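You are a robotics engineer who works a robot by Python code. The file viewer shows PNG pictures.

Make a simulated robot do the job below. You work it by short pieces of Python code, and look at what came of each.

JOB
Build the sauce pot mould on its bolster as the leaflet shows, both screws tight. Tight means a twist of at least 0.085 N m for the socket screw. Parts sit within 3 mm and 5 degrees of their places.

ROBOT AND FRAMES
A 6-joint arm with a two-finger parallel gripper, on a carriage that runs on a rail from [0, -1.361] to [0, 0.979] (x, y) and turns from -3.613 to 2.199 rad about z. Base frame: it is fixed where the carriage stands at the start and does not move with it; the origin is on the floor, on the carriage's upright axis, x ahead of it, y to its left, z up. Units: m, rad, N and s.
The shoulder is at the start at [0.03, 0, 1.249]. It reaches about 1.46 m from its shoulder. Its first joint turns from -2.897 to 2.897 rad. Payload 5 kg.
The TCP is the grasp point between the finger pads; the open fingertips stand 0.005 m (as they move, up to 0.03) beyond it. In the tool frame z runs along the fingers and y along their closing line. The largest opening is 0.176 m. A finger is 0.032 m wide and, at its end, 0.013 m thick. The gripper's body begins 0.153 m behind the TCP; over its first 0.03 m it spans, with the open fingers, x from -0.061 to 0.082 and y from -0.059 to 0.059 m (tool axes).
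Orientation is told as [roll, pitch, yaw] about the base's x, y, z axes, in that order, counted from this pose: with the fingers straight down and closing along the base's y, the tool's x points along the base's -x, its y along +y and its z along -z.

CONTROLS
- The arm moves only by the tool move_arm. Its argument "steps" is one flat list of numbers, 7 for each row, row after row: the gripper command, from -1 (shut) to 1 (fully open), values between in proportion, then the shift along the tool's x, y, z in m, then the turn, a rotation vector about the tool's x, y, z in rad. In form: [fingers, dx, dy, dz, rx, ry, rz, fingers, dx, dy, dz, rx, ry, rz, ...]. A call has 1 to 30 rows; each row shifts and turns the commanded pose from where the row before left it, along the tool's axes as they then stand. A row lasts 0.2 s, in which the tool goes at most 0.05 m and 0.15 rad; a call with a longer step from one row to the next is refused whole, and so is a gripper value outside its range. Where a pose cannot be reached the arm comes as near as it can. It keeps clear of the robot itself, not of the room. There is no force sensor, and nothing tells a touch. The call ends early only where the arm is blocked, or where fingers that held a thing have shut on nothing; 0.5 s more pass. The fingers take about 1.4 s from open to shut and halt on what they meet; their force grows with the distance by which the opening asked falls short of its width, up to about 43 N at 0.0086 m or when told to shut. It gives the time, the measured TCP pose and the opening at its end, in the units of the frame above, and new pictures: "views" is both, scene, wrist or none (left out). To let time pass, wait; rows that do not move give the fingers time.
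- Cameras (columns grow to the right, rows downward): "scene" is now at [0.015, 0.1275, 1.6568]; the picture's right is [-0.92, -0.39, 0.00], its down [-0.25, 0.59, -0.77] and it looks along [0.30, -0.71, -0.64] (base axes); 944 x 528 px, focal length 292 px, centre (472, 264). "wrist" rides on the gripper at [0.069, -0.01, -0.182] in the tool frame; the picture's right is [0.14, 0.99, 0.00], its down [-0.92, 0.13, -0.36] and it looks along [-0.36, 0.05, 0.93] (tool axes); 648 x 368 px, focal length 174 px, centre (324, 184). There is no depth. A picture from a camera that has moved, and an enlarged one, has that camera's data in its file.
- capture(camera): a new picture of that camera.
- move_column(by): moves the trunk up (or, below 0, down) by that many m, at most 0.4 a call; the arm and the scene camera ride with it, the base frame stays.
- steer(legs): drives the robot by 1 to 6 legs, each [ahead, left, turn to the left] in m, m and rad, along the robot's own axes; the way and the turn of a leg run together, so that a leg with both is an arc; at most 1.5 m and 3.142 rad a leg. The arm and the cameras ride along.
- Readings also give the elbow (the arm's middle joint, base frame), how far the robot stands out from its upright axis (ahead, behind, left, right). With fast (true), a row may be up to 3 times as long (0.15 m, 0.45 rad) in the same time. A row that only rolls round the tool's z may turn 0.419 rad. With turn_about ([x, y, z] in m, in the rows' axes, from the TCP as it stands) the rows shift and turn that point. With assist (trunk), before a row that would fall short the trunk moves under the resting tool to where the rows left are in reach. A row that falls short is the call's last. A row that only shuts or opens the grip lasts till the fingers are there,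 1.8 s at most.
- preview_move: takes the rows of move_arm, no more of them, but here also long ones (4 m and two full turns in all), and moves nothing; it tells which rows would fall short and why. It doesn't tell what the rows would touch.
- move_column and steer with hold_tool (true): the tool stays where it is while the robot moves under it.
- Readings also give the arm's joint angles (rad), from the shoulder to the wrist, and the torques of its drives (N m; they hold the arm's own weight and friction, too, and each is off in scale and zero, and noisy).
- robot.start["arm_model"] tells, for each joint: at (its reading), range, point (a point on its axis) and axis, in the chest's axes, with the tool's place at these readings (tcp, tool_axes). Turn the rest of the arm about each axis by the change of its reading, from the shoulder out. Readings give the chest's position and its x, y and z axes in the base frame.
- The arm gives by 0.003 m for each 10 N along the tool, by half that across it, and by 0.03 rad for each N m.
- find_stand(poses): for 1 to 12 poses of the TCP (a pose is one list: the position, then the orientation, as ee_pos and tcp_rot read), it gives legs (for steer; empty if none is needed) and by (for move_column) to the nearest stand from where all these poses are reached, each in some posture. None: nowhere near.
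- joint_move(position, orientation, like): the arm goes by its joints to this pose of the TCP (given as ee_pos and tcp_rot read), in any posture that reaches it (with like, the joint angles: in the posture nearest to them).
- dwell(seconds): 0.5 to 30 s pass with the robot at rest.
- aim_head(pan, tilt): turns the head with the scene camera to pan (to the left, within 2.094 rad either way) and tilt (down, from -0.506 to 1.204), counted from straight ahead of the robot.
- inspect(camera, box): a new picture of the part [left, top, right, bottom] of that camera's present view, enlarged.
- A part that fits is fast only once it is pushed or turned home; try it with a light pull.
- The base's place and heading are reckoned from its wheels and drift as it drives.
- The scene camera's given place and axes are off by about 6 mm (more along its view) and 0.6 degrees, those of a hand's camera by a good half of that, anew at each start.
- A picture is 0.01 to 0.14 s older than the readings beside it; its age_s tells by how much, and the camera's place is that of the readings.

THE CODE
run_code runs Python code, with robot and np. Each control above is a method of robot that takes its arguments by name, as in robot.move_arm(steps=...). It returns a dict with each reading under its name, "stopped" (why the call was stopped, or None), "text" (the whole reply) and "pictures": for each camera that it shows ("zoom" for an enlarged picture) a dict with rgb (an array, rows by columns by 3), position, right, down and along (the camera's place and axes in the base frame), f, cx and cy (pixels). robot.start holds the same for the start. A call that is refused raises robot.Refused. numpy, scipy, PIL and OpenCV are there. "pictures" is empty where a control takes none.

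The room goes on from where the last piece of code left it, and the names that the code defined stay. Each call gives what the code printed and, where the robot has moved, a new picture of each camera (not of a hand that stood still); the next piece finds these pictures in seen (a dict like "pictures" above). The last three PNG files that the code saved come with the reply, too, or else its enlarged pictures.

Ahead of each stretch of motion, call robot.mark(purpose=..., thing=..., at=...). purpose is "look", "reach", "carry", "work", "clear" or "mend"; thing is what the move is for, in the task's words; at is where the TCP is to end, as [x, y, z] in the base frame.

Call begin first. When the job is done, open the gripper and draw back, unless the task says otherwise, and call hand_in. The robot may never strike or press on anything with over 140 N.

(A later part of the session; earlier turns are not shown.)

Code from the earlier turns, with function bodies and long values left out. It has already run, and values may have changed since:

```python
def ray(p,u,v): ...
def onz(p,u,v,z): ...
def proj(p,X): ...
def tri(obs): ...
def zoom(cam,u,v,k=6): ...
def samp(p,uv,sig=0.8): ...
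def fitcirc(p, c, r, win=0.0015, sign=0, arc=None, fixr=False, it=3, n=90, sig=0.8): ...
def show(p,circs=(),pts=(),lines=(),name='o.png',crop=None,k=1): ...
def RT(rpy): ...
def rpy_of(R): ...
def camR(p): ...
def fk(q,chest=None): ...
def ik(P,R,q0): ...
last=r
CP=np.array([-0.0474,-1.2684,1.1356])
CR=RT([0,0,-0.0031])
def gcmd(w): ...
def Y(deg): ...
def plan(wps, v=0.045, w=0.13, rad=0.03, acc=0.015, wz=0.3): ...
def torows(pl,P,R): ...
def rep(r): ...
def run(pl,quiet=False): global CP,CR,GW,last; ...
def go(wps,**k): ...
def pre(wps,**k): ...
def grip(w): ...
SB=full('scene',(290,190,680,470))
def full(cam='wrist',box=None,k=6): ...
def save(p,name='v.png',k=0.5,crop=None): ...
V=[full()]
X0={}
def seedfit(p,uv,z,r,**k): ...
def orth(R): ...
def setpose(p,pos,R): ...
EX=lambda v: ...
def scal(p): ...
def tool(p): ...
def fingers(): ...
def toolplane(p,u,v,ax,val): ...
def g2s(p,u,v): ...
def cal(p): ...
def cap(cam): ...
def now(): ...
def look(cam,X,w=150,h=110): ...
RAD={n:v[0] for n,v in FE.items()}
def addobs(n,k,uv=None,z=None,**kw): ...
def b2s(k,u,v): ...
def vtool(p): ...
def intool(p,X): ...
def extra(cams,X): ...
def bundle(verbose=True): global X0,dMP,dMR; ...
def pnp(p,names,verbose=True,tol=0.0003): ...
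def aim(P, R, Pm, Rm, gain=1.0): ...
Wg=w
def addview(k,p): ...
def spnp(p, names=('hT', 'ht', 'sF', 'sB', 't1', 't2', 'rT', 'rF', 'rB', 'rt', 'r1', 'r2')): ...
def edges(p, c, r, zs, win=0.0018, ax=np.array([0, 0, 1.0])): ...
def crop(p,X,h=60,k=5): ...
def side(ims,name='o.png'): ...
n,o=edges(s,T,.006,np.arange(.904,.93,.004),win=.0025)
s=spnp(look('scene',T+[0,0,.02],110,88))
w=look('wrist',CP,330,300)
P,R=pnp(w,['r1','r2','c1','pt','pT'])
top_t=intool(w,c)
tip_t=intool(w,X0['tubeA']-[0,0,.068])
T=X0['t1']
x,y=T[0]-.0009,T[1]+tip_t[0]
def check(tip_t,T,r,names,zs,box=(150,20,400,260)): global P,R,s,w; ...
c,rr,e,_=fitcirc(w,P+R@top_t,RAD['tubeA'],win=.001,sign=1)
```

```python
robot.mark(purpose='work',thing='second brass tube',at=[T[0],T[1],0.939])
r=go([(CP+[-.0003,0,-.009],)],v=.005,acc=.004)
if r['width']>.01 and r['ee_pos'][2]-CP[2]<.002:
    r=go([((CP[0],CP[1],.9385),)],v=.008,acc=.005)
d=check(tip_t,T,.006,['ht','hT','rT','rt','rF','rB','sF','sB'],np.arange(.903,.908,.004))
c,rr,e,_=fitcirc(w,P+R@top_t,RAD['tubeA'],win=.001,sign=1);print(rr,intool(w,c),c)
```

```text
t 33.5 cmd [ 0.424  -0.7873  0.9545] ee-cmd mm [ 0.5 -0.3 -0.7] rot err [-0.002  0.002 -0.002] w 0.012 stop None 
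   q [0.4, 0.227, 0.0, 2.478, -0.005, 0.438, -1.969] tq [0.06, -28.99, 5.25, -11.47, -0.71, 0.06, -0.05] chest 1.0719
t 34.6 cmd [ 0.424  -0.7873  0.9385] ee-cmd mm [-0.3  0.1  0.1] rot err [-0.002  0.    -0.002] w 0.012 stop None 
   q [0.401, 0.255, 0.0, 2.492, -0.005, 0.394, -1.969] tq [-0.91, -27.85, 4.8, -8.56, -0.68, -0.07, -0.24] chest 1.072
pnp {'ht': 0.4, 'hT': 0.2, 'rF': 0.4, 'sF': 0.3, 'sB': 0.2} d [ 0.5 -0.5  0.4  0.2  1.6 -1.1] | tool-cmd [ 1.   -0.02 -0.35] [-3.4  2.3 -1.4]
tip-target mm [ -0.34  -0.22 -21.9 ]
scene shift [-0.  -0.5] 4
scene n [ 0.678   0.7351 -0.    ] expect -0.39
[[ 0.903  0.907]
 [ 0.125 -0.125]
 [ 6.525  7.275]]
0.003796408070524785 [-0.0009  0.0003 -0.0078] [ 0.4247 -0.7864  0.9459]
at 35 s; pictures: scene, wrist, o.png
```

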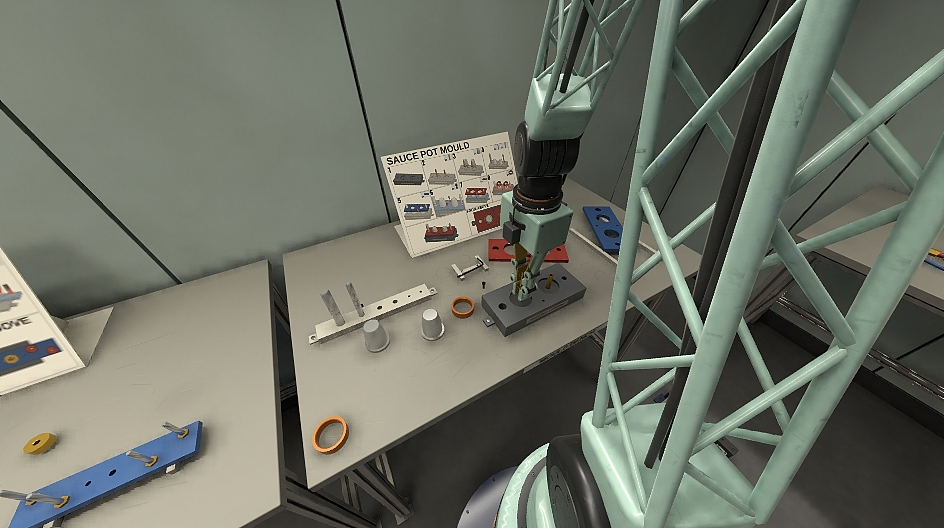

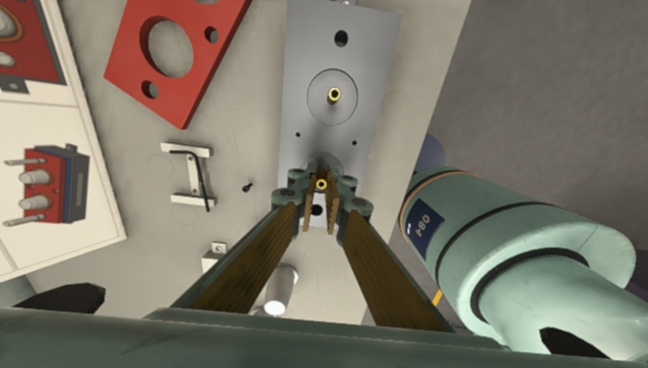

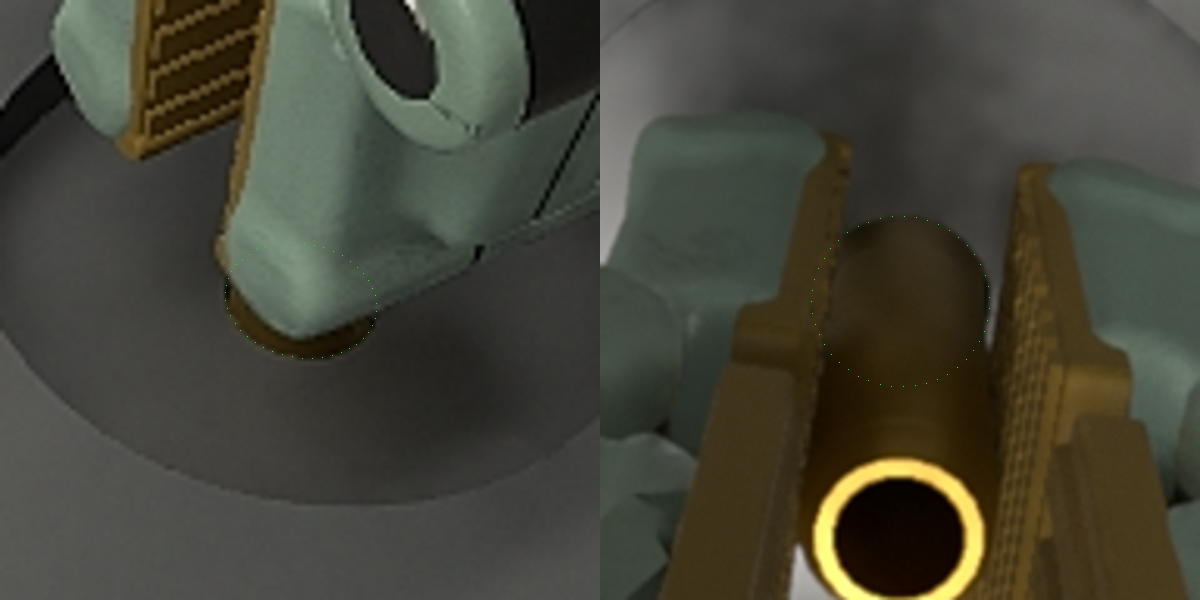

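```python
X0['tube1']=X0['t1']+[0,0,.0463];RAD['tube1']=RAD['tubeB']
ZT=0.8686
for cn in ['c1','c2']:
    n,o=edges(SB,X0[cn],lambda z:np.interp(z,[.868,.876,.8761,.9,.93,.935],[.027,.027,.0225,.0225,.0185,.016]),np.arange(.872,.934,.004),win=.0025);print(o.T.round(3))
print(fitcirc(V[1],X0['t1']+[0,0,.0081],.028)[:3],fitcirc(SB,X0['t2']+[0,0,.0081],.028)[:3])
c=X0['c1']
side([show(p,[((c[0],c[1],ZT),.027),((c[0],c[1],ZT+.008),.027),((c[0],c[1],ZT+.008),.0225)],name=None,**crop(p,c-[0,0,.03],h,700/2/h)) for p,h in [(SB,120),(Wg,230)]])
```

```text
[[ 0.872  0.876  0.88   0.884  0.888  0.892  0.896  0.9    0.904  0.908  0.912  0.916  0.92   0.924  0.928  0.932]
 [-0.035  0.    -0.035 -0.035  0.     0.035  0.104 -0.035  0.     0.    -0.035 -0.035  0.035  0.035  0.     0.035]
 [28.076 28.042 23.021 23.021 22.986 22.951 22.882 22.951 22.869 22.475 21.907 21.235 20.632 20.029 19.322 15.938]]
[[ 0.872  0.876  0.88   0.884  0.888  0.892  0.896  0.9    0.904  0.908  0.912  0.916  0.92   0.924  0.928  0.932]
 [-0.139 -0.104  0.     0.035 -0.174 -0.139 -0.139 -0.069 -0.104  0.    -0.069 -0.035 -0.069 -0.104 -0.035 -0.035]
 [27.972 28.007 23.056 23.09  22.882 22.917 22.847 22.917 22.835 22.197 21.664 21.096 20.597 19.682 19.287 15.938]]
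(array([ 0.4252, -0.7863,  0.9079]), np.float64(0.028390284684864184), np.float64(3.37668861132151e-05)) (array([ 0.4251, -0.8744,  0.9079]), np.float64(0.028403172288616958), np.float64(8.469758027766783e-05))
at 35 s; pictures: o.png
```

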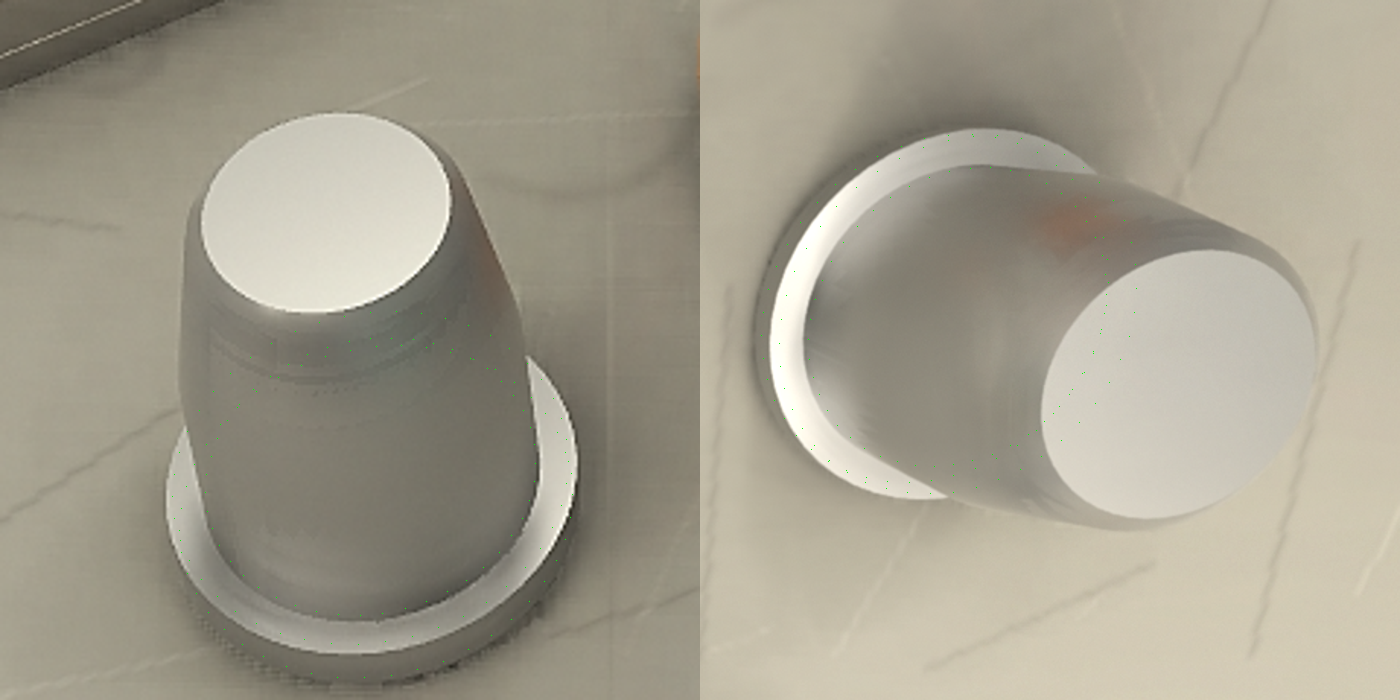

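```python
c=X0['c1']
robot.mark(purpose='clear',thing='second brass tube',at=[CP[0],CP[1],0.98])
grip(.026)
robot.mark(purpose='reach',thing='core',at=[c[0],c[1],0.901])
x,y=c[0]-.0007,c[1]-.0003
go([((CP[0],CP[1],.985),None,.04),((x,y,.985),None,.066),((x,y,.902),None,.064)],rad=.03)
w=cal(full('wrist',(120,10,480,320)));P,R=pnp(w,['r1','r2','c1','c2','pt','pT']);print(intool(w,X0['c1']));save(w,k=.5)
```

```text
t 35.4 cmd [ 0.424  -0.7873  0.9385] ee-cmd mm [ 0.4 -0.5 -0.8] rot err [-0.002  0.    -0.002] w 0.0264 stop None 
   q [0.4, 0.257, 0.0, 2.494, -0.007, 0.391, -1.967] tq [0.49, -29.79, 6.18, -9.95, -0.77, 0.27, -0.13] chest 1.0719
t 38.1 cmd [ 0.4677 -0.5633  0.902 ] ee-cmd mm [ 0.1 -0.4 -0.2] rot err [-0.002  0.    -0.002] w 0.0641 stop None 
   q [-0.127, 0.337, 0.0, 2.499, -0.003, 0.305, -1.442] tq [1.32, -32.47, 4.93, -7.25, -0.5, -0.1, 0.13] chest 1.0719
pnp {'r1': 0.3, 'r2': 0.1, 'c1': 0.1, 'c2': 0.2} d [ 2.2  0.4 -2.  -0.2  0.4 -1.2] | tool-cmd [ 1.23  0.62 -2.94] [-2.1  1.1 -2.4]
[ 0.0004  0.0006 -0.0358]
at 38 s; pictures: scene, wrist, v.png
```

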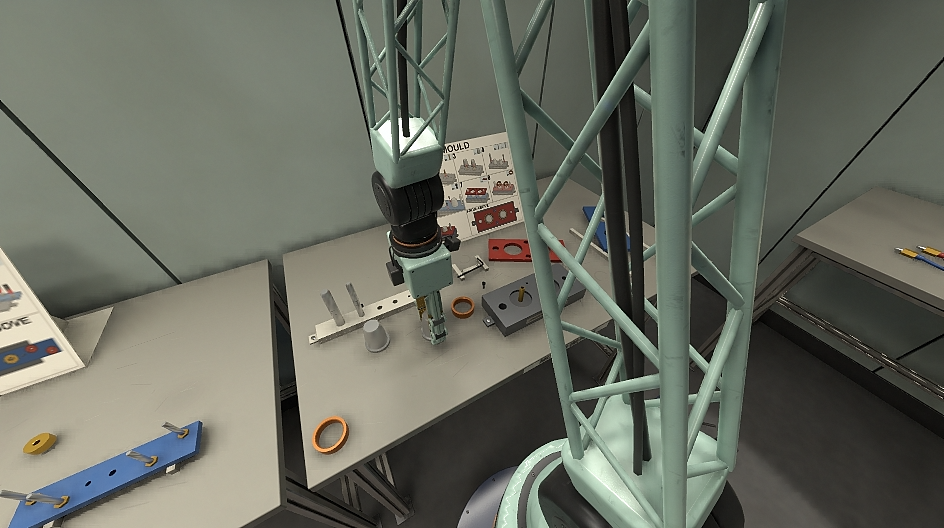

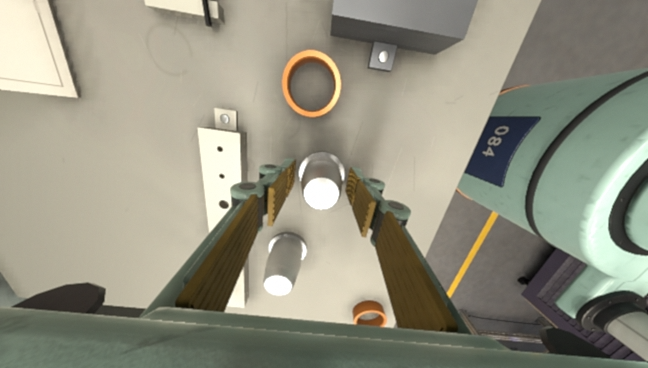

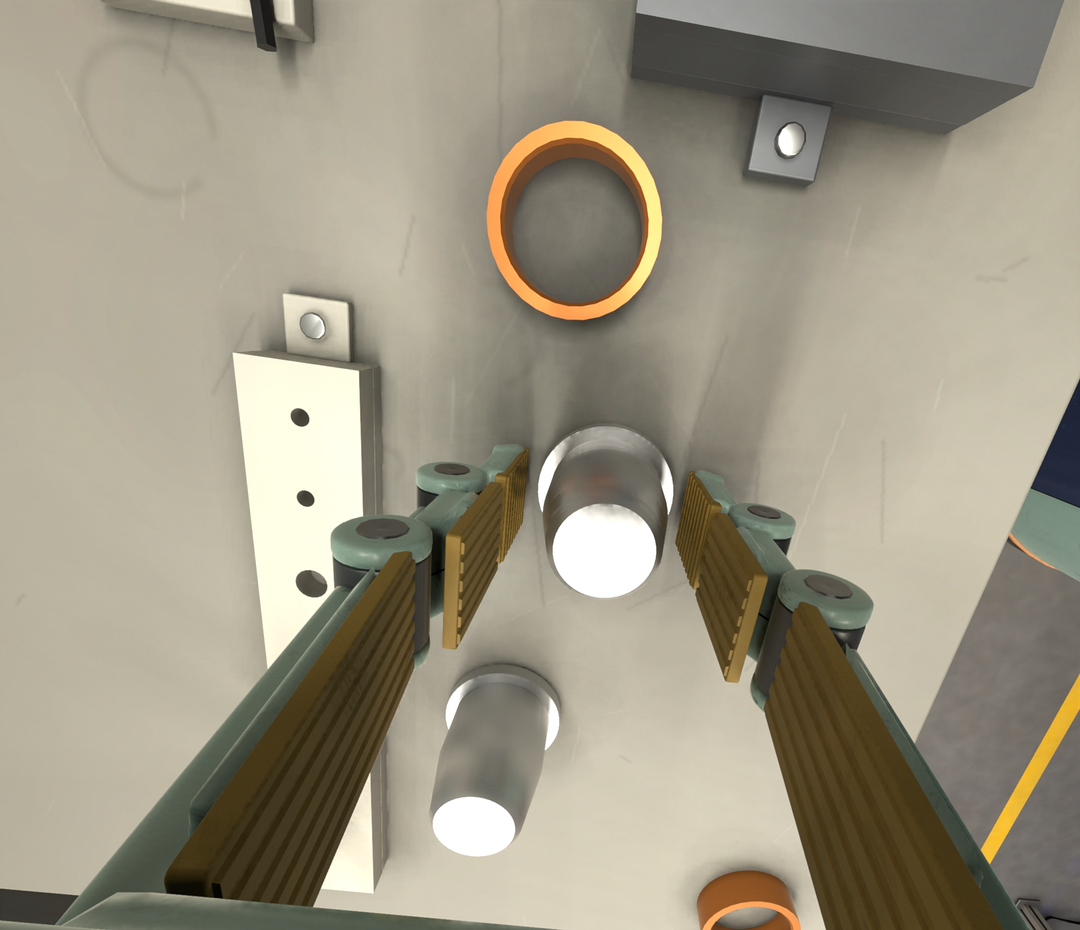

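```python
addview('vc',w)
grip(0)
def core_in_hand(cn,names):
    global w,P,R
    w=cal(full('wrist',(120,10,480,320)));P,R=pnp(w,names)
    c,rr,e,_=fitcirc(w,X0[cn],RAD['c1'],win=.0015)
    f,rf,ef,_=fitcirc(w,[c[0],c[1],.876],.028,win=.0012,arc=[(215,325)],fixr=True)
    print(c,rr,e,f,ef);return intool(w,c),intool(w,[c[0],c[1],.868])
top_t,tip_t=core_in_hand('c1',['r1','r2','c2','pt','pT']);print(top_t,tip_t)
T=X0['t2']
robot.mark(purpose='carry',thing='core',at=[T[0],T[1],0.932])
x,y=T[0]-.0009+tip_t[1],T[1]+tip_t[0]
go([((CP[0],CP[1],1.005),),((x,y,1.005),),((x,y,0.984),)],rad=.04)
w=cal(full('wrist',(150,20,400,300)));P,R=pnp(w,['ht','hT','rT','rt','rF','rB','sF','sB']);print((P+R@tip_t-T)*1e3)
c,rr,e,_=fitcirc(w,P+R@top_t,RAD['c1'],win=.001);print(rr,intool(w,c));save(w,k=.6)
s=spnp(look('scene',T+[0,0,.04],140,100));save(s,'g.png',1.2)
```

```text
t 39.3 cmd [ 0.4677 -0.5633  0.902 ] ee-cmd mm [ 1.3  0.6 -1. ] rot err [-0.002  0.002 -0.002] w 0.0455 stop None 
   q [-0.129, 0.337, 0.0, 2.499, -0.002, 0.307, -1.442] tq [0.08, -34.23, 5.97, -6.88, -0.63, -0.13, -0.2] chest 1.0719
pnp {'r1': 0.1, 'r2': 0.0, 'c2': 0.2} d [ 0.9 -0.3 -0.3  0.1  0.3 -0.7] | tool-cmd [ 0.92  1.16 -2.18] [-2.2  2.1 -1.6]
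[ 0.4685 -0.5623  0.9348] 0.016082789068652983 2.322231597062102e-05 [ 0.4687 -0.5623  0.876 ] 5.571422035006643e-05
[ 0.0002  0.0002 -0.035 ] [0.0001 0.     0.0318]
t 42.4 cmd [ 0.4243 -0.8744  0.984 ] ee-cmd mm [-0.1  1.   1.2] rot err [-0.002  0.002 -0.002] w 0.0455 stop None 
   q [0.571, 0.222, 0.0, 2.37, -0.007, 0.55, -2.138] tq [0.13, -33.89, 6.34, -13.73, -0.83, -0.1, -0.08] chest 1.0719
pnp {'ht': 0.3, 'hT': 0.6, 'rT': 0.6, 'rt': 0.4, 'rF': 0.1, 'rB': 0.3} d [-0.2 -0.3 -1.  -0.4  4.5 -2.3] | tool-cmd [ 0.7  -0.02 -1.36] [-4.6  5.9 -1.9]
[-0.3852 -0.1635 50.9839]
0.0160749519824288 [ 0.0003  0.0002 -0.035 ]
scene shift [-0.1  -0.36] 7
at 42 s; pictures: scene, wrist, v.png, g.png
```

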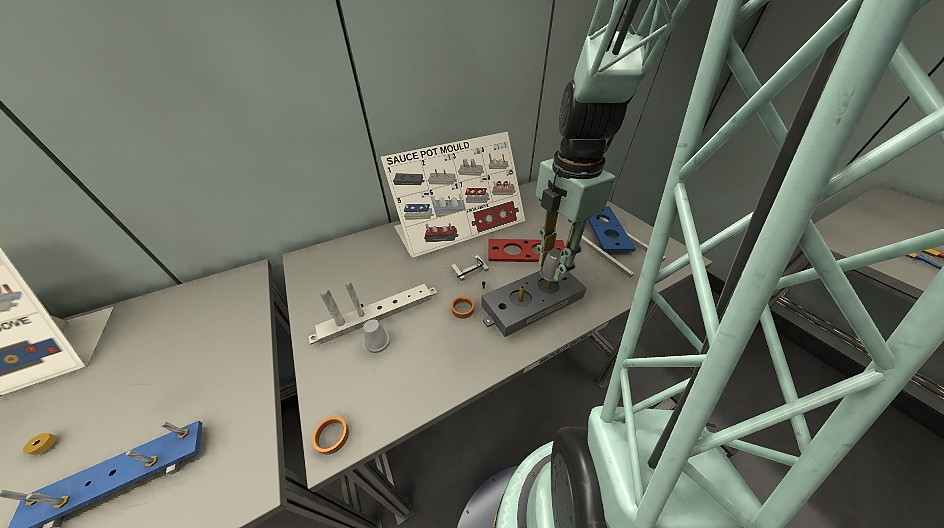

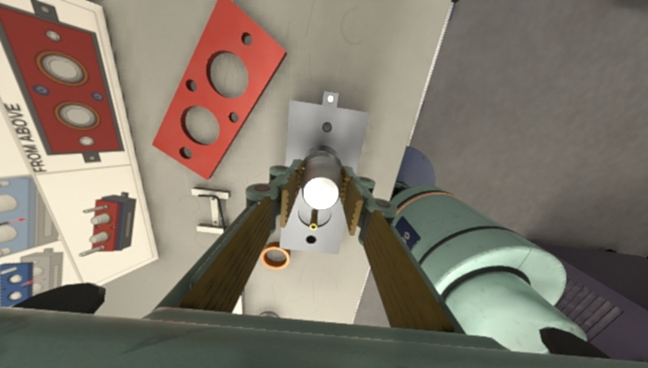

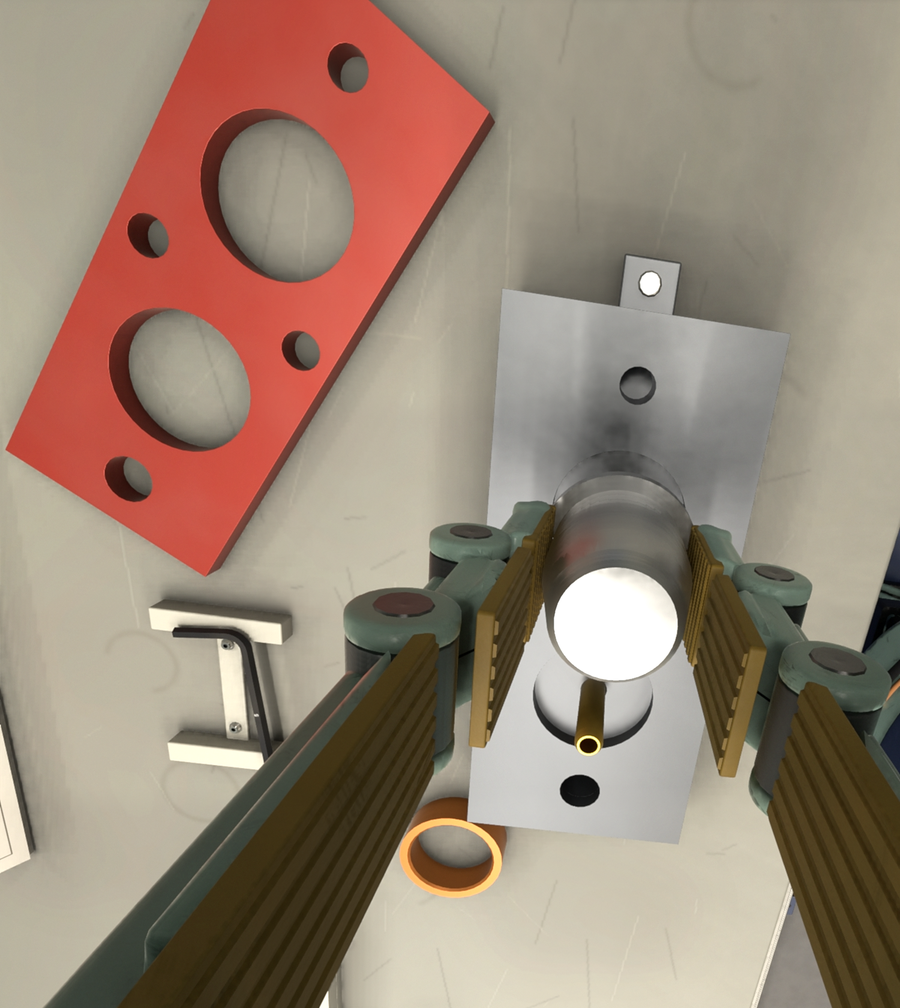

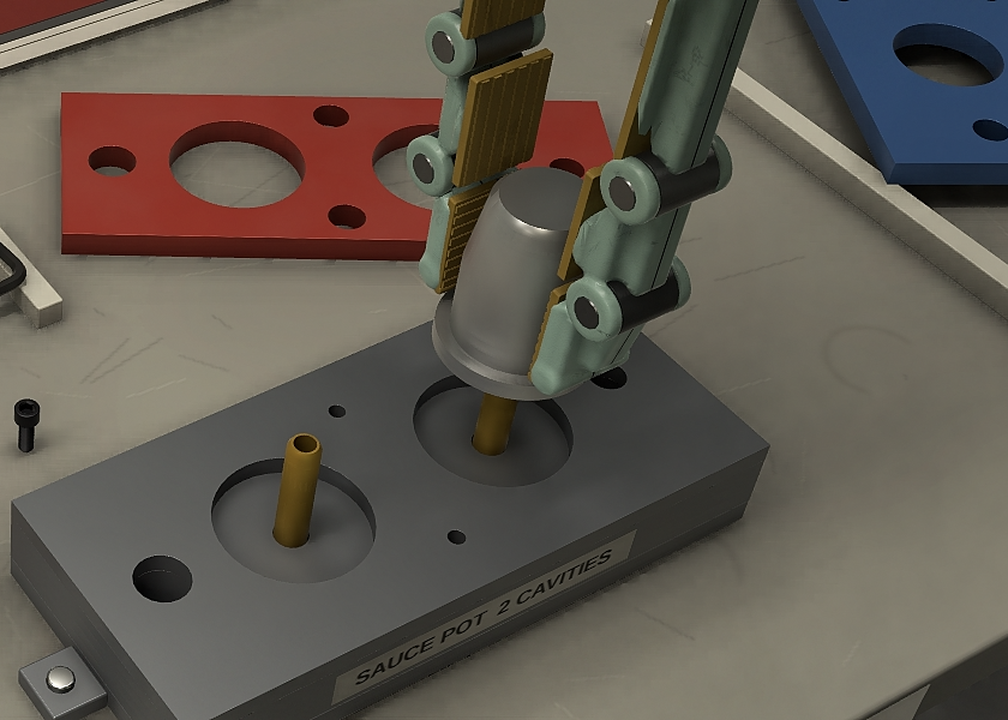

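```python
def lag(): 
    Pn,_=now();return (Pn[2]+last['ee_pos'][2])/2-CP[2]
go([(CP+[.0002,0,-.014],)],v=.008,acc=.006);print(lag())
if lag()<.0015: go([((CP[0],CP[1],.943),)],v=.015,acc=.008)
d=check(tip_t,T,.028,['ht','hT','rT','rt','rF','rB','sF','sB'],np.arange(.911,.917,.002))
print(edges(s,T,.023,np.arange(.922,.94,.004))[1].T)
```

```text
t 43.4 cmd [ 0.4245 -0.8744  0.97  ] ee-cmd mm [ 1.1  0.4 -0.1] rot err [-0.002  0.002 -0.002] w 0.0455 stop None 
   q [0.571, 0.244, 0.0, 2.382, -0.005, 0.515, -2.14] tq [-0.59, -34.7, 5.72, -13.82, -0.76, 0.04, -0.06] chest 1.0719
-0.0012409034343534575
t 44.5 cmd [ 0.4245 -0.8744  0.943 ] ee-cmd mm [ 1.7 -1.5 -1.2] rot err [-0.002  0.002 -0.002] w 0.0455 stop None 
   q [0.571, 0.29, 0.0, 2.409, -0.005, 0.445, -2.14] tq [-0.7, -35.56, 5.81, -12.71, -0.81, 0.0, -0.13] chest 1.0719
pnp {'ht': 0.1, 'hT': 0.2, 'rT': 0.8, 'rF': 0.2, 'rB': 0.4} d [-1.2 -0.2  0.4 -1.1  1.4  0.6] | tool-cmd [ 0.55 -0.04 -1.28] [-3.2  2.9 -2. ]
tip-target mm [-0.24 -0.14 10.07]
scene shift [-0.18  0.04] 5
scene n [ 0.7595  0.6505 -0.    ] expect -0.27
[[ 0.911  0.913  0.915  0.917]
 [-0.9   -0.775 -0.275 -0.225]
 [28.65  28.775 28.425 28.325]]
[[ 0.922  0.926  0.93   0.934  0.938]
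 [-0.775 -0.8    0.2    0.45  -0.725]
 [23.825 23.9   23.    22.7   23.875]]
at 44 s; pictures: scene, wrist, o.png
```

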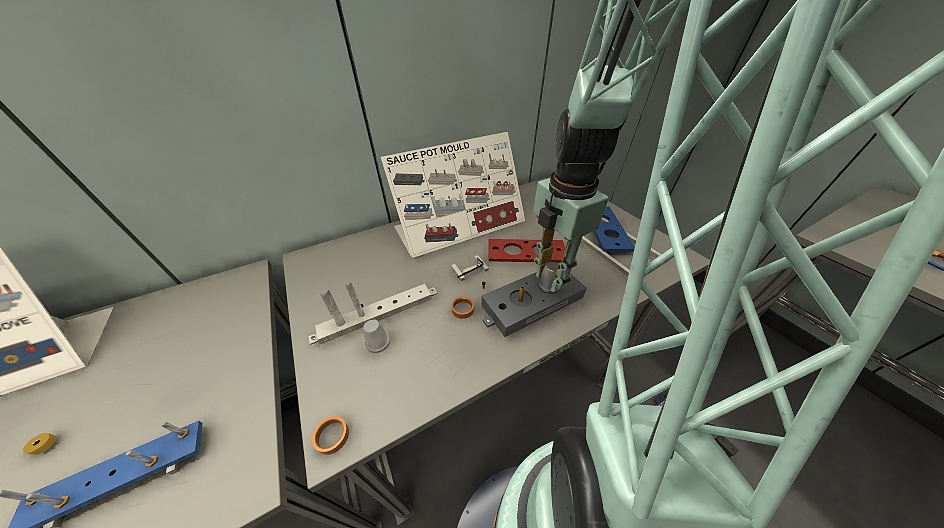

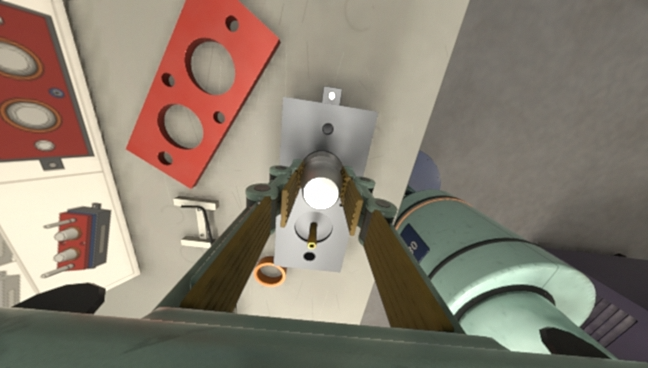

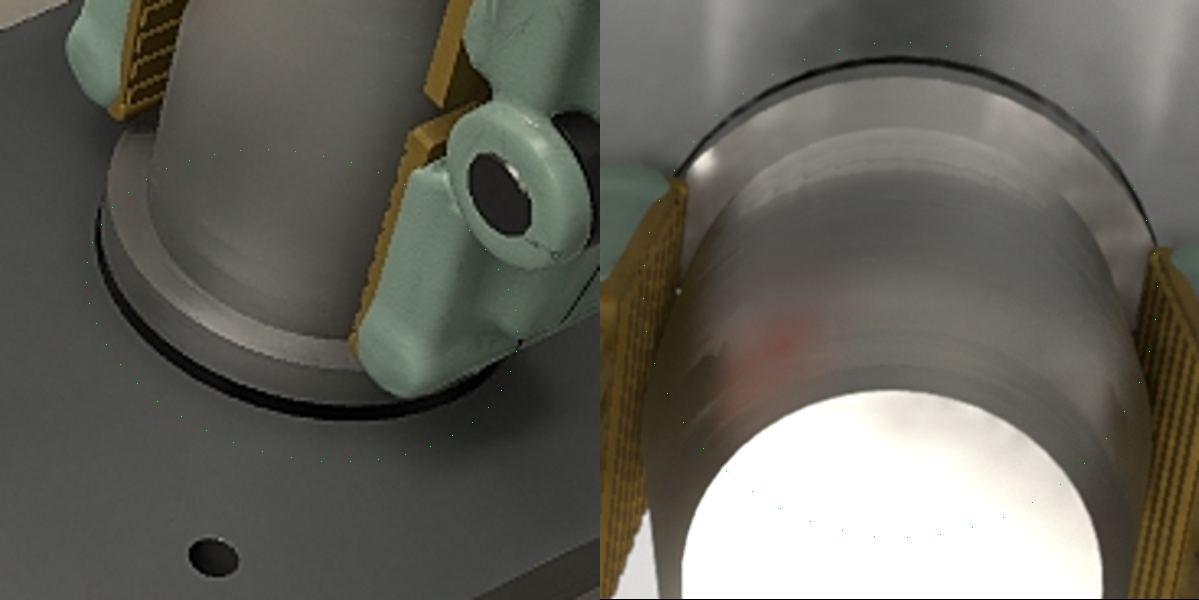

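```python
robot.mark(purpose='work',thing='core',at=[T[0],T[1],0.932])
go([((CP[0]+.0001,CP[1]+.0001,.9315),)],v=.006,acc=.005);print(lag())
d=check(tip_t,T+[0,0,.0081],.028,['ht','hT','rT','rt','rF','rB','sF','sB'],[.91])
```

```text
t 45.3 cmd [ 0.4246 -0.8743  0.9315] ee-cmd mm [ 0.5 -1.   2.1] rot err [0.002 0.003 0.001] w 0.0455 stop None 
   q [0.572, 0.307, 0.0, 2.414, 0.0, 0.426, -2.147] tq [-0.98, -34.12, 5.44, -10.66, -0.92, -0.47, -0.21] chest 1.072
0.001343560457503723
pnp {'ht': 0.4, 'rT': 0.4, 'rF': 0.2, 'rB': 0.2, 'sF': 0.5} d [ 0.6 -0.1  0.4 -0.5  1.4 -0.3] | tool-cmd [ 0.92 -0.38  0.92] [-2.6  4.9 -1.5]
tip-target mm [ 0.16 -0.36 -7.33]
scene shift [ 0.05 -0.49] 5
scene n [ 0.7592  0.6509 -0.    ] expect -0.11
[[ 0.91 ]
 [-0.175]
 [28.325]]
at 45 s; pictures: scene, wrist, o.png
```

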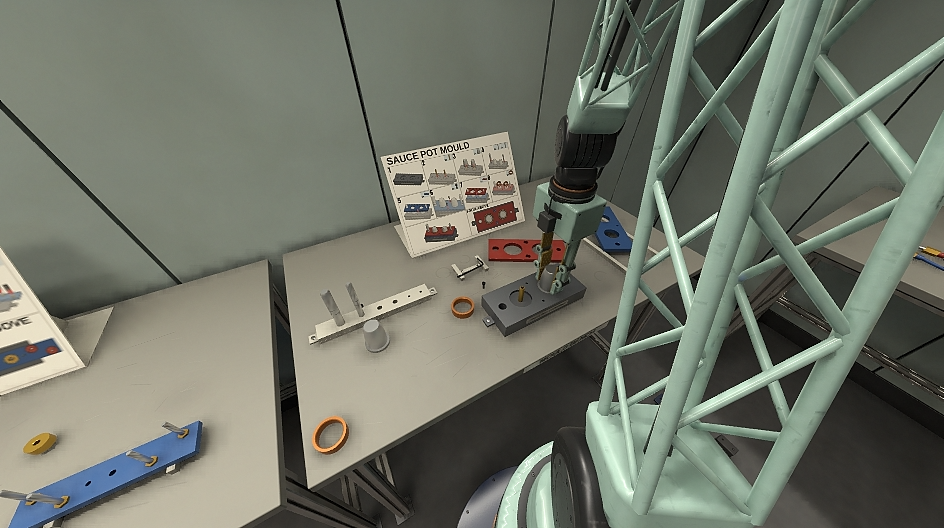

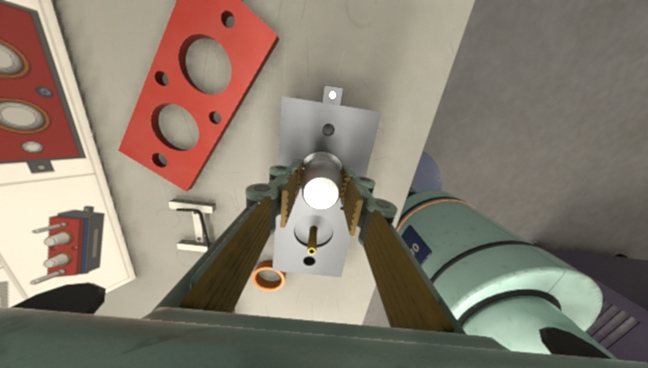

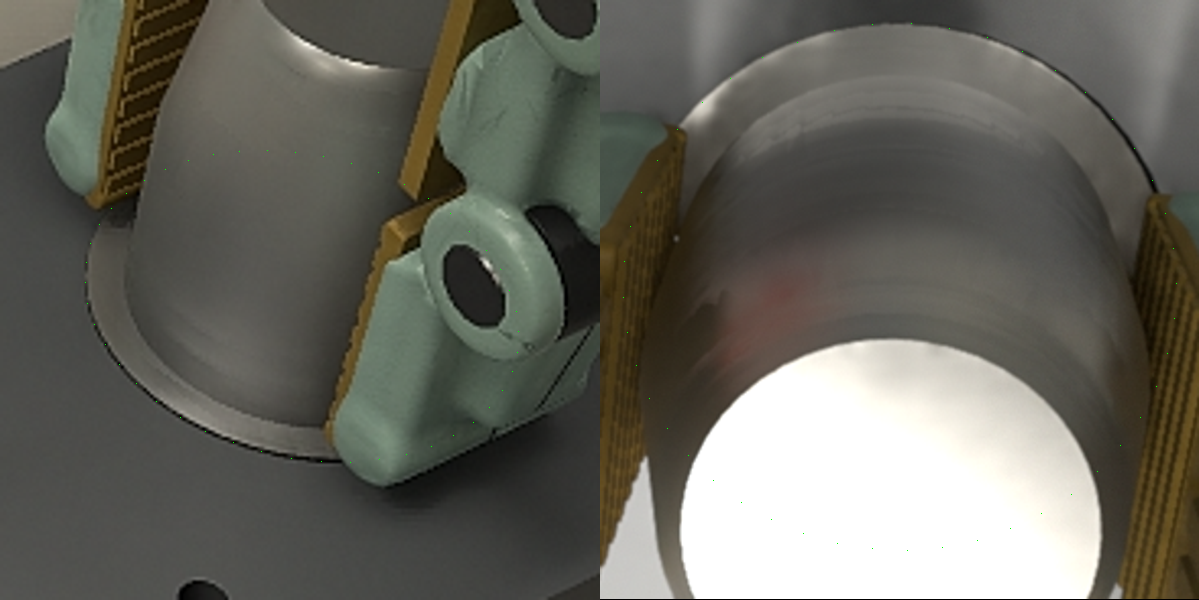

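```python
c=X0['c2']
robot.mark(purpose='clear',thing='core',at=[CP[0],CP[1],1.0])
grip(.06)
robot.mark(purpose='reach',thing='second core',at=[c[0],c[1],0.902])
x,y=c[0]-.001,c[1]-.0006
go([((CP[0],CP[1],1.005),None,.06),((x,y,.99),None,.06),((x,y,.9025),None,.06)],rad=.03)
w=cal(full('wrist',(120,10,480,320)));P,R=pnp(w,['r1','r2','c2','pt','pT']);print(intool(w,X0['c2']));save(w,k=.5)
```

```text
t 46.0 cmd [ 0.4246 -0.8743  0.9315] ee-cmd mm [ 1.3 -1.2 -0.5] rot err [0.002 0.003 0.001] w 0.0599 stop None 
   q [0.572, 0.311, 0.0, 2.416, 0.0, 0.419, -2.147] tq [0.94, -35.48, 3.56, -9.58, -0.78, -0.08, 0.08] chest 1.0719
t 49.9 cmd [ 0.502  -0.4391  0.9025] ee-cmd mm [ 1.   0.1 -0. ] rot err [0.002 0.003 0.001] w 0.0599 stop None 
   q [-0.361, 0.389, 0.0, 2.368, 0.007, 0.387, -1.218] tq [0.37, -39.88, 5.64, -10.19, -0.68, 0.06, -0.11] chest 1.0719
pnp {'r1': 0.3, 'r2': 0.4, 'c2': 1.1, 'pt': 0.5} d [ 0.5  1.3  0.  -0.3 -0.  -2.2] | tool-cmd [ 1.3  -0.21 -1.18] [-2.4  5.2 -1.7]
[-0.0007  0.0005 -0.0335]
at 50 s; pictures: scene, wrist, v.png
```

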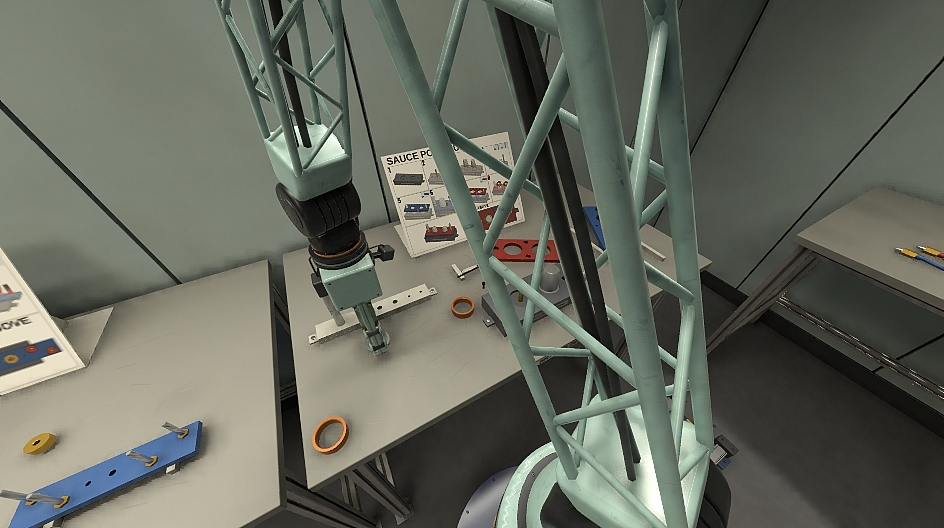

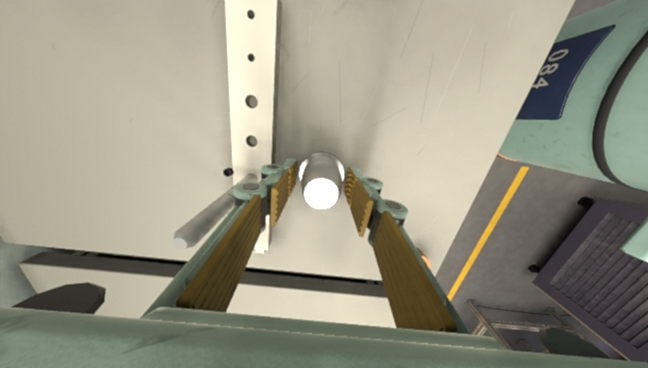

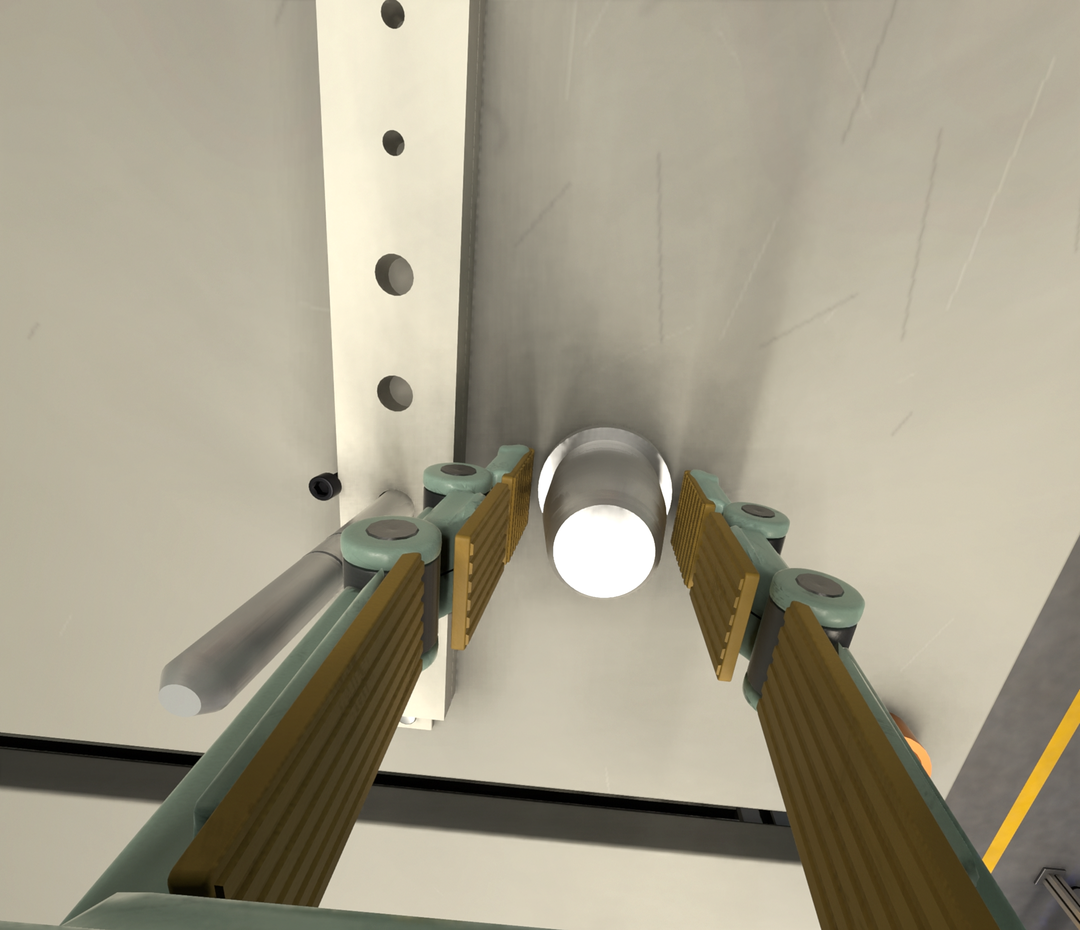

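```python
Wc2=w
grip(0)
top_t,tip_t=core_in_hand('c2',['r1','r2','pt']);print(top_t,tip_t)
T=X0['t1']
robot.mark(purpose='carry',thing='second core',at=[T[0],T[1],0.933])
x,y=T[0]-.0008+tip_t[1],T[1]+tip_t[0]+.0002
go([((CP[0],CP[1],1.0),),((x,y,1.005),),((x,y,0.9845),)],rad=.04)
def inhand(w,top_t,r):
    P,R=vtool(w);c,rr,e,_=fitcirc(w,P+R@top_t,r,win=.001);c=w['position']+(c-w['position'])*r/rr;print('r',rr,'top in tool',intool(w,c),'world',c);return intool(w,c)
w=cal(full('wrist',(150,20,400,300)));P,R=pnp(w,['ht','hT','rT','rt','rF','rB','sF','sB']);print((P+R@tip_t-T)*1e3)
tt=inhand(w,top_t,.01608);save(w,k=.6)
```

```text
t 51.0 cmd [ 0.502  -0.4391  0.9025] ee-cmd mm [ 0.6 -0.   0.4] rot err [0.002 0.003 0.001] w 0.0453 stop None 
   q [-0.361, 0.389, 0.0, 2.37, 0.007, 0.386, -1.218] tq [-0.39, -37.24, 5.8, -8.51, -0.57, 0.04, -0.22] chest 1.0719
pnp {'r1': 0.2, 'r2': 0.2, 'pt': 0.0} d [ 0.8  0.6  0.2  0.5  0.1 -0.4] | tool-cmd [ 0.76 -0.41 -0.64] [-0.4  3.9 -0.6]
[ 0.5025 -0.4384  0.9348] 0.016143038416539298 2.6693469362328026e-05 [ 0.5027 -0.4386  0.876 ] 3.5511488888695375e-05
[-0.0011  0.0003 -0.0329] [-0.0011  0.0001  0.0339]
t 54.3 cmd [ 0.4244 -0.7872  0.9845] ee-cmd mm [ 0.4 -0.1  0.1] rot err [0. 0. 0.] w 0.0453 stop None 
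   q [0.4, 0.173, 0.0, 2.449, -0.002, 0.52, -1.974] tq [-0.28, -29.56, 5.19, -14.89, -0.95, 0.15, 0.28] chest 1.0719
numpy/_core/fromnumeric.py:3860: RuntimeWarning: Mean of empty slice.
  return _methods._mean(a, axis=axis, dtype=dtype,
numpy/_core/_methods.py:144: RuntimeWarning: invalid value encountered in scalar divide
  ret = ret.dtype.type(ret / rcount)
pnp {'ht': 0.6, 'rT': 0.9, 'rF': 0.4, 'sF': 0.4, 'sB': 0.5} d [ 1.5 -1.   0.3 -1.2  2.9  0.7] | tool-cmd [ 0.33  0.27 -1.36] [-1.2  3.9 -0.5]
[-0.5984  0.4311 49.4597]
r 0.016126468730679824 top in tool [-0.0008  0.0003 -0.0334] world [ 0.4246 -0.7861  1.0165]
at 54 s; pictures: scene, wrist, v.png
```

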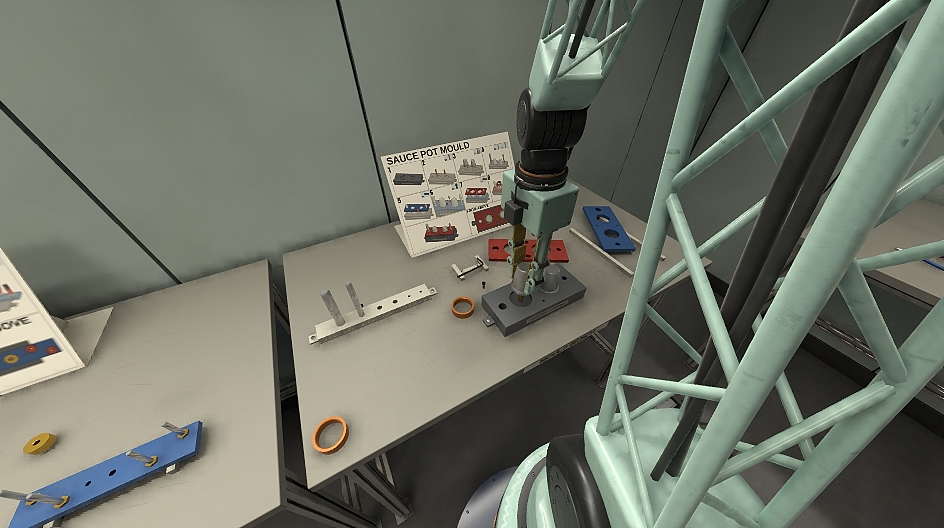

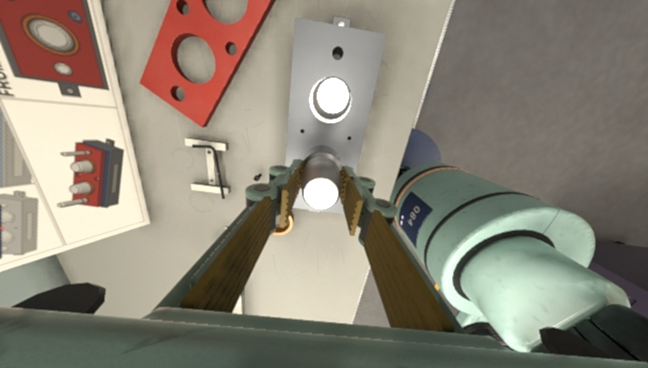

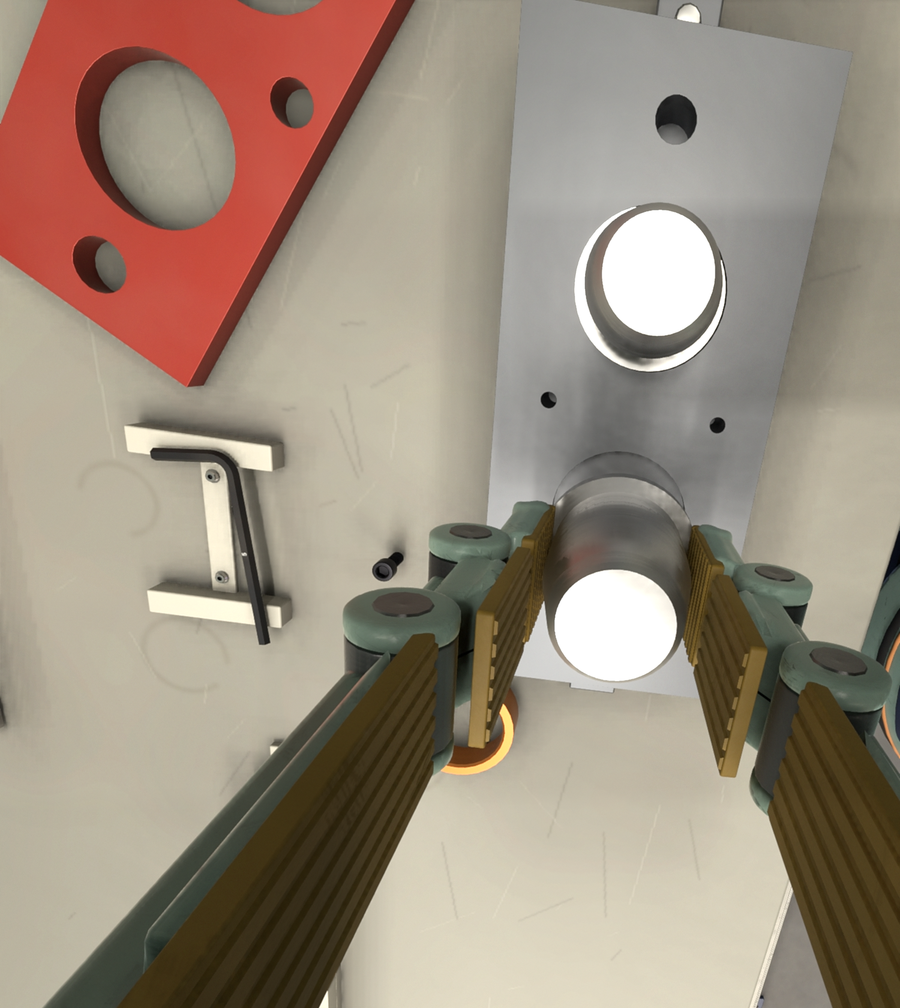

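```python
import warnings;warnings.filterwarnings('ignore')
Wk=w
tip_t=tip_t+(tt-top_t);top_t=tt
go([(CP+[.0004,-.0001,-.014],)],v=.008,acc=.006);print(lag())
if lag()<.0015: go([((CP[0],CP[1],.9445),)],v=.015,acc=.008)
d=check(tip_t,T+[0,0,.0081],.028,['ht','hT','rT','rt','rF','rB','sF','sB'],np.arange(.913,.917,.002))
```

```text
t 55.1 cmd [ 0.4248 -0.7873  0.9705] ee-cmd mm [ 1.8 -0.1 -1.5] rot err [0.002 0.    0.   ] w 0.0453 stop None 
   q [0.401, 0.199, 0.0, 2.461, 0.002, 0.483, -1.977] tq [-1.81, -31.01, 5.36, -13.96, -0.81, 0.11, -0.1] chest 1.0719
-0.0017463676713307397
t 56.4 cmd [ 0.4248 -0.7873  0.9445] ee-cmd mm [ 0.6 -0.3 -0.6] rot err [0. 0. 0.] w 0.0453 stop None 
   q [0.401, 0.246, 0.0, 2.485, 0.002, 0.41, -1.977] tq [-0.21, -32.52, 4.56, -12.21, -0.64, 0.07, 0.07] chest 1.0719
pnp {'ht': 0.4, 'rF': 0.5, 'sF': 0.4, 'sB': 0.4} d [ 1.1 -0.1 -0.8  0.2  1.5 -2. ] | tool-cmd [ 1.07  0.11 -1.83] [-2.   1.8 -0.5]
tip-target mm [ 0.66 -0.07  1.32]
scene shift [ 0.23 -0.21] 4
scene n [ 0.678   0.7351 -0.    ] expect 0.39
[[ 0.913  0.915  0.917]
 [ 0.55   0.575  0.375]
 [28.1   28.225 28.325]]
at 56 s; pictures: scene, wrist, o.png
```

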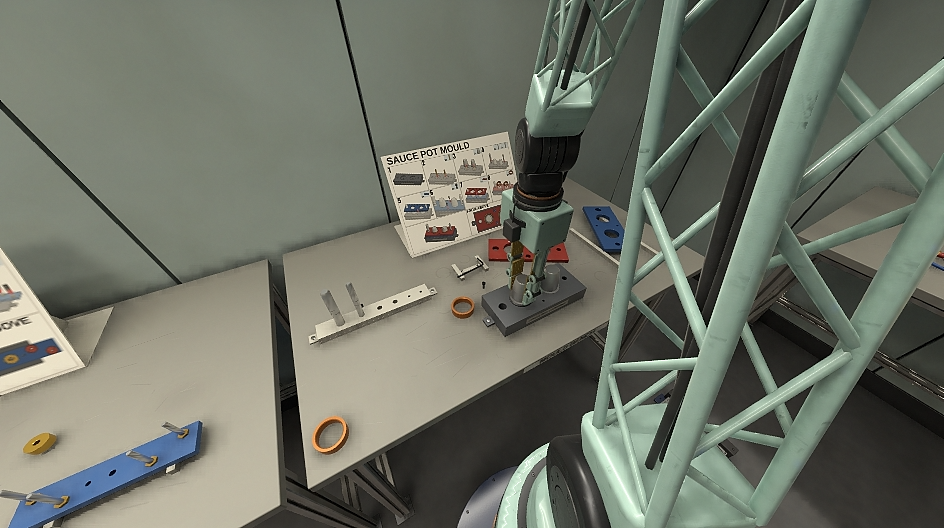

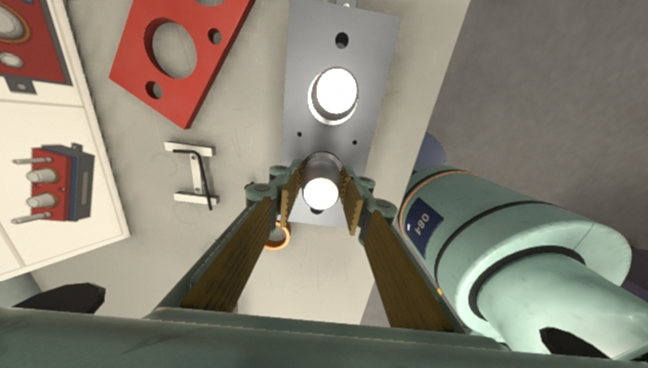

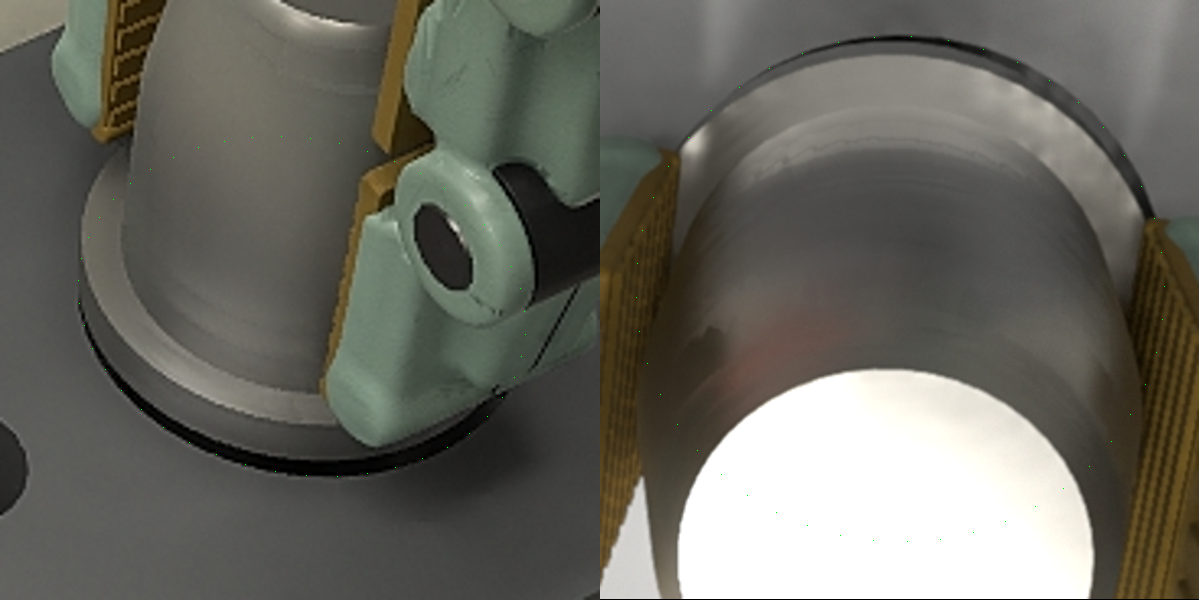

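```python
robot.mark(purpose='work',thing='second core',at=[T[0],T[1],0.934])
a=CP+[-.0007,0,-.0006]
run([(a,CR,0)]+[(np.r_[a[:2],z],CR,0) for z in (.9425,.939,.9355,.9338)]);print(lag())
d=check(tip_t,T+[0,0,.0081],.028,['ht','hT','rT','rt','rF','rB','sF','sB'],[.91])
tt=inhand(w,top_t,.01608)
for pn,r_ in [('pt',.0069),('pT',.0098)]:
    print(edges(SB,X0[pn],r_,np.arange(.895,1.0,.015))[1].T)
```

```text
t 57.7 cmd [ 0.4241 -0.7873  0.9338] ee-cmd mm [ 0.9 -1.8  2.1] rot err [-0.     0.002  0.   ] w 0.0453 stop None 
   q [0.403, 0.262, 0.0, 2.494, 0.0, 0.387, -1.977] tq [0.02, -31.36, 6.15, -9.15, -0.77, -0.14, 0.03] chest 1.0719
0.0013491606853313076
pnp {'ht': 0.1, 'hT': 0.0, 'rF': 0.1, 'sF': 0.2, 'sB': 0.0} d [ 1.2  0.4 -0.3 -0.1 -0.2 -0.9] | tool-cmd [ 0.93 -0.47  0.3 ] [-2.3  4.5 -0.8]
tip-target mm [-0.27 -0.66 -7.25]
scene shift [-0.04 -0.19] 3
scene n [ 0.6781  0.735  -0.    ] expect -0.67
[[ 0.91]
 [-0.7 ]
 [28.2 ]]
r 0.01610873996552166 top in tool [-0.0007  0.0002 -0.0336] world [ 0.425  -0.787   0.9677]
[[ 0.895  0.91   0.925  0.94   0.955  0.97   0.985]
 [-0.3   -0.25  -0.2   -0.125 -0.075 -0.075 -0.025]
 [ 6.65   7.05   6.95   6.925  6.975  6.975  6.975]]
[[ 0.895  0.91   0.925  0.94   0.955  0.97   0.985]
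 [-0.55  -0.175 -0.85  -0.2   -0.125 -0.125 -0.1  ]
 [ 9.7    9.775  9.25   9.9    9.925  9.975 10.   ]]
at 58 s; pictures: scene, wrist, o.png
```

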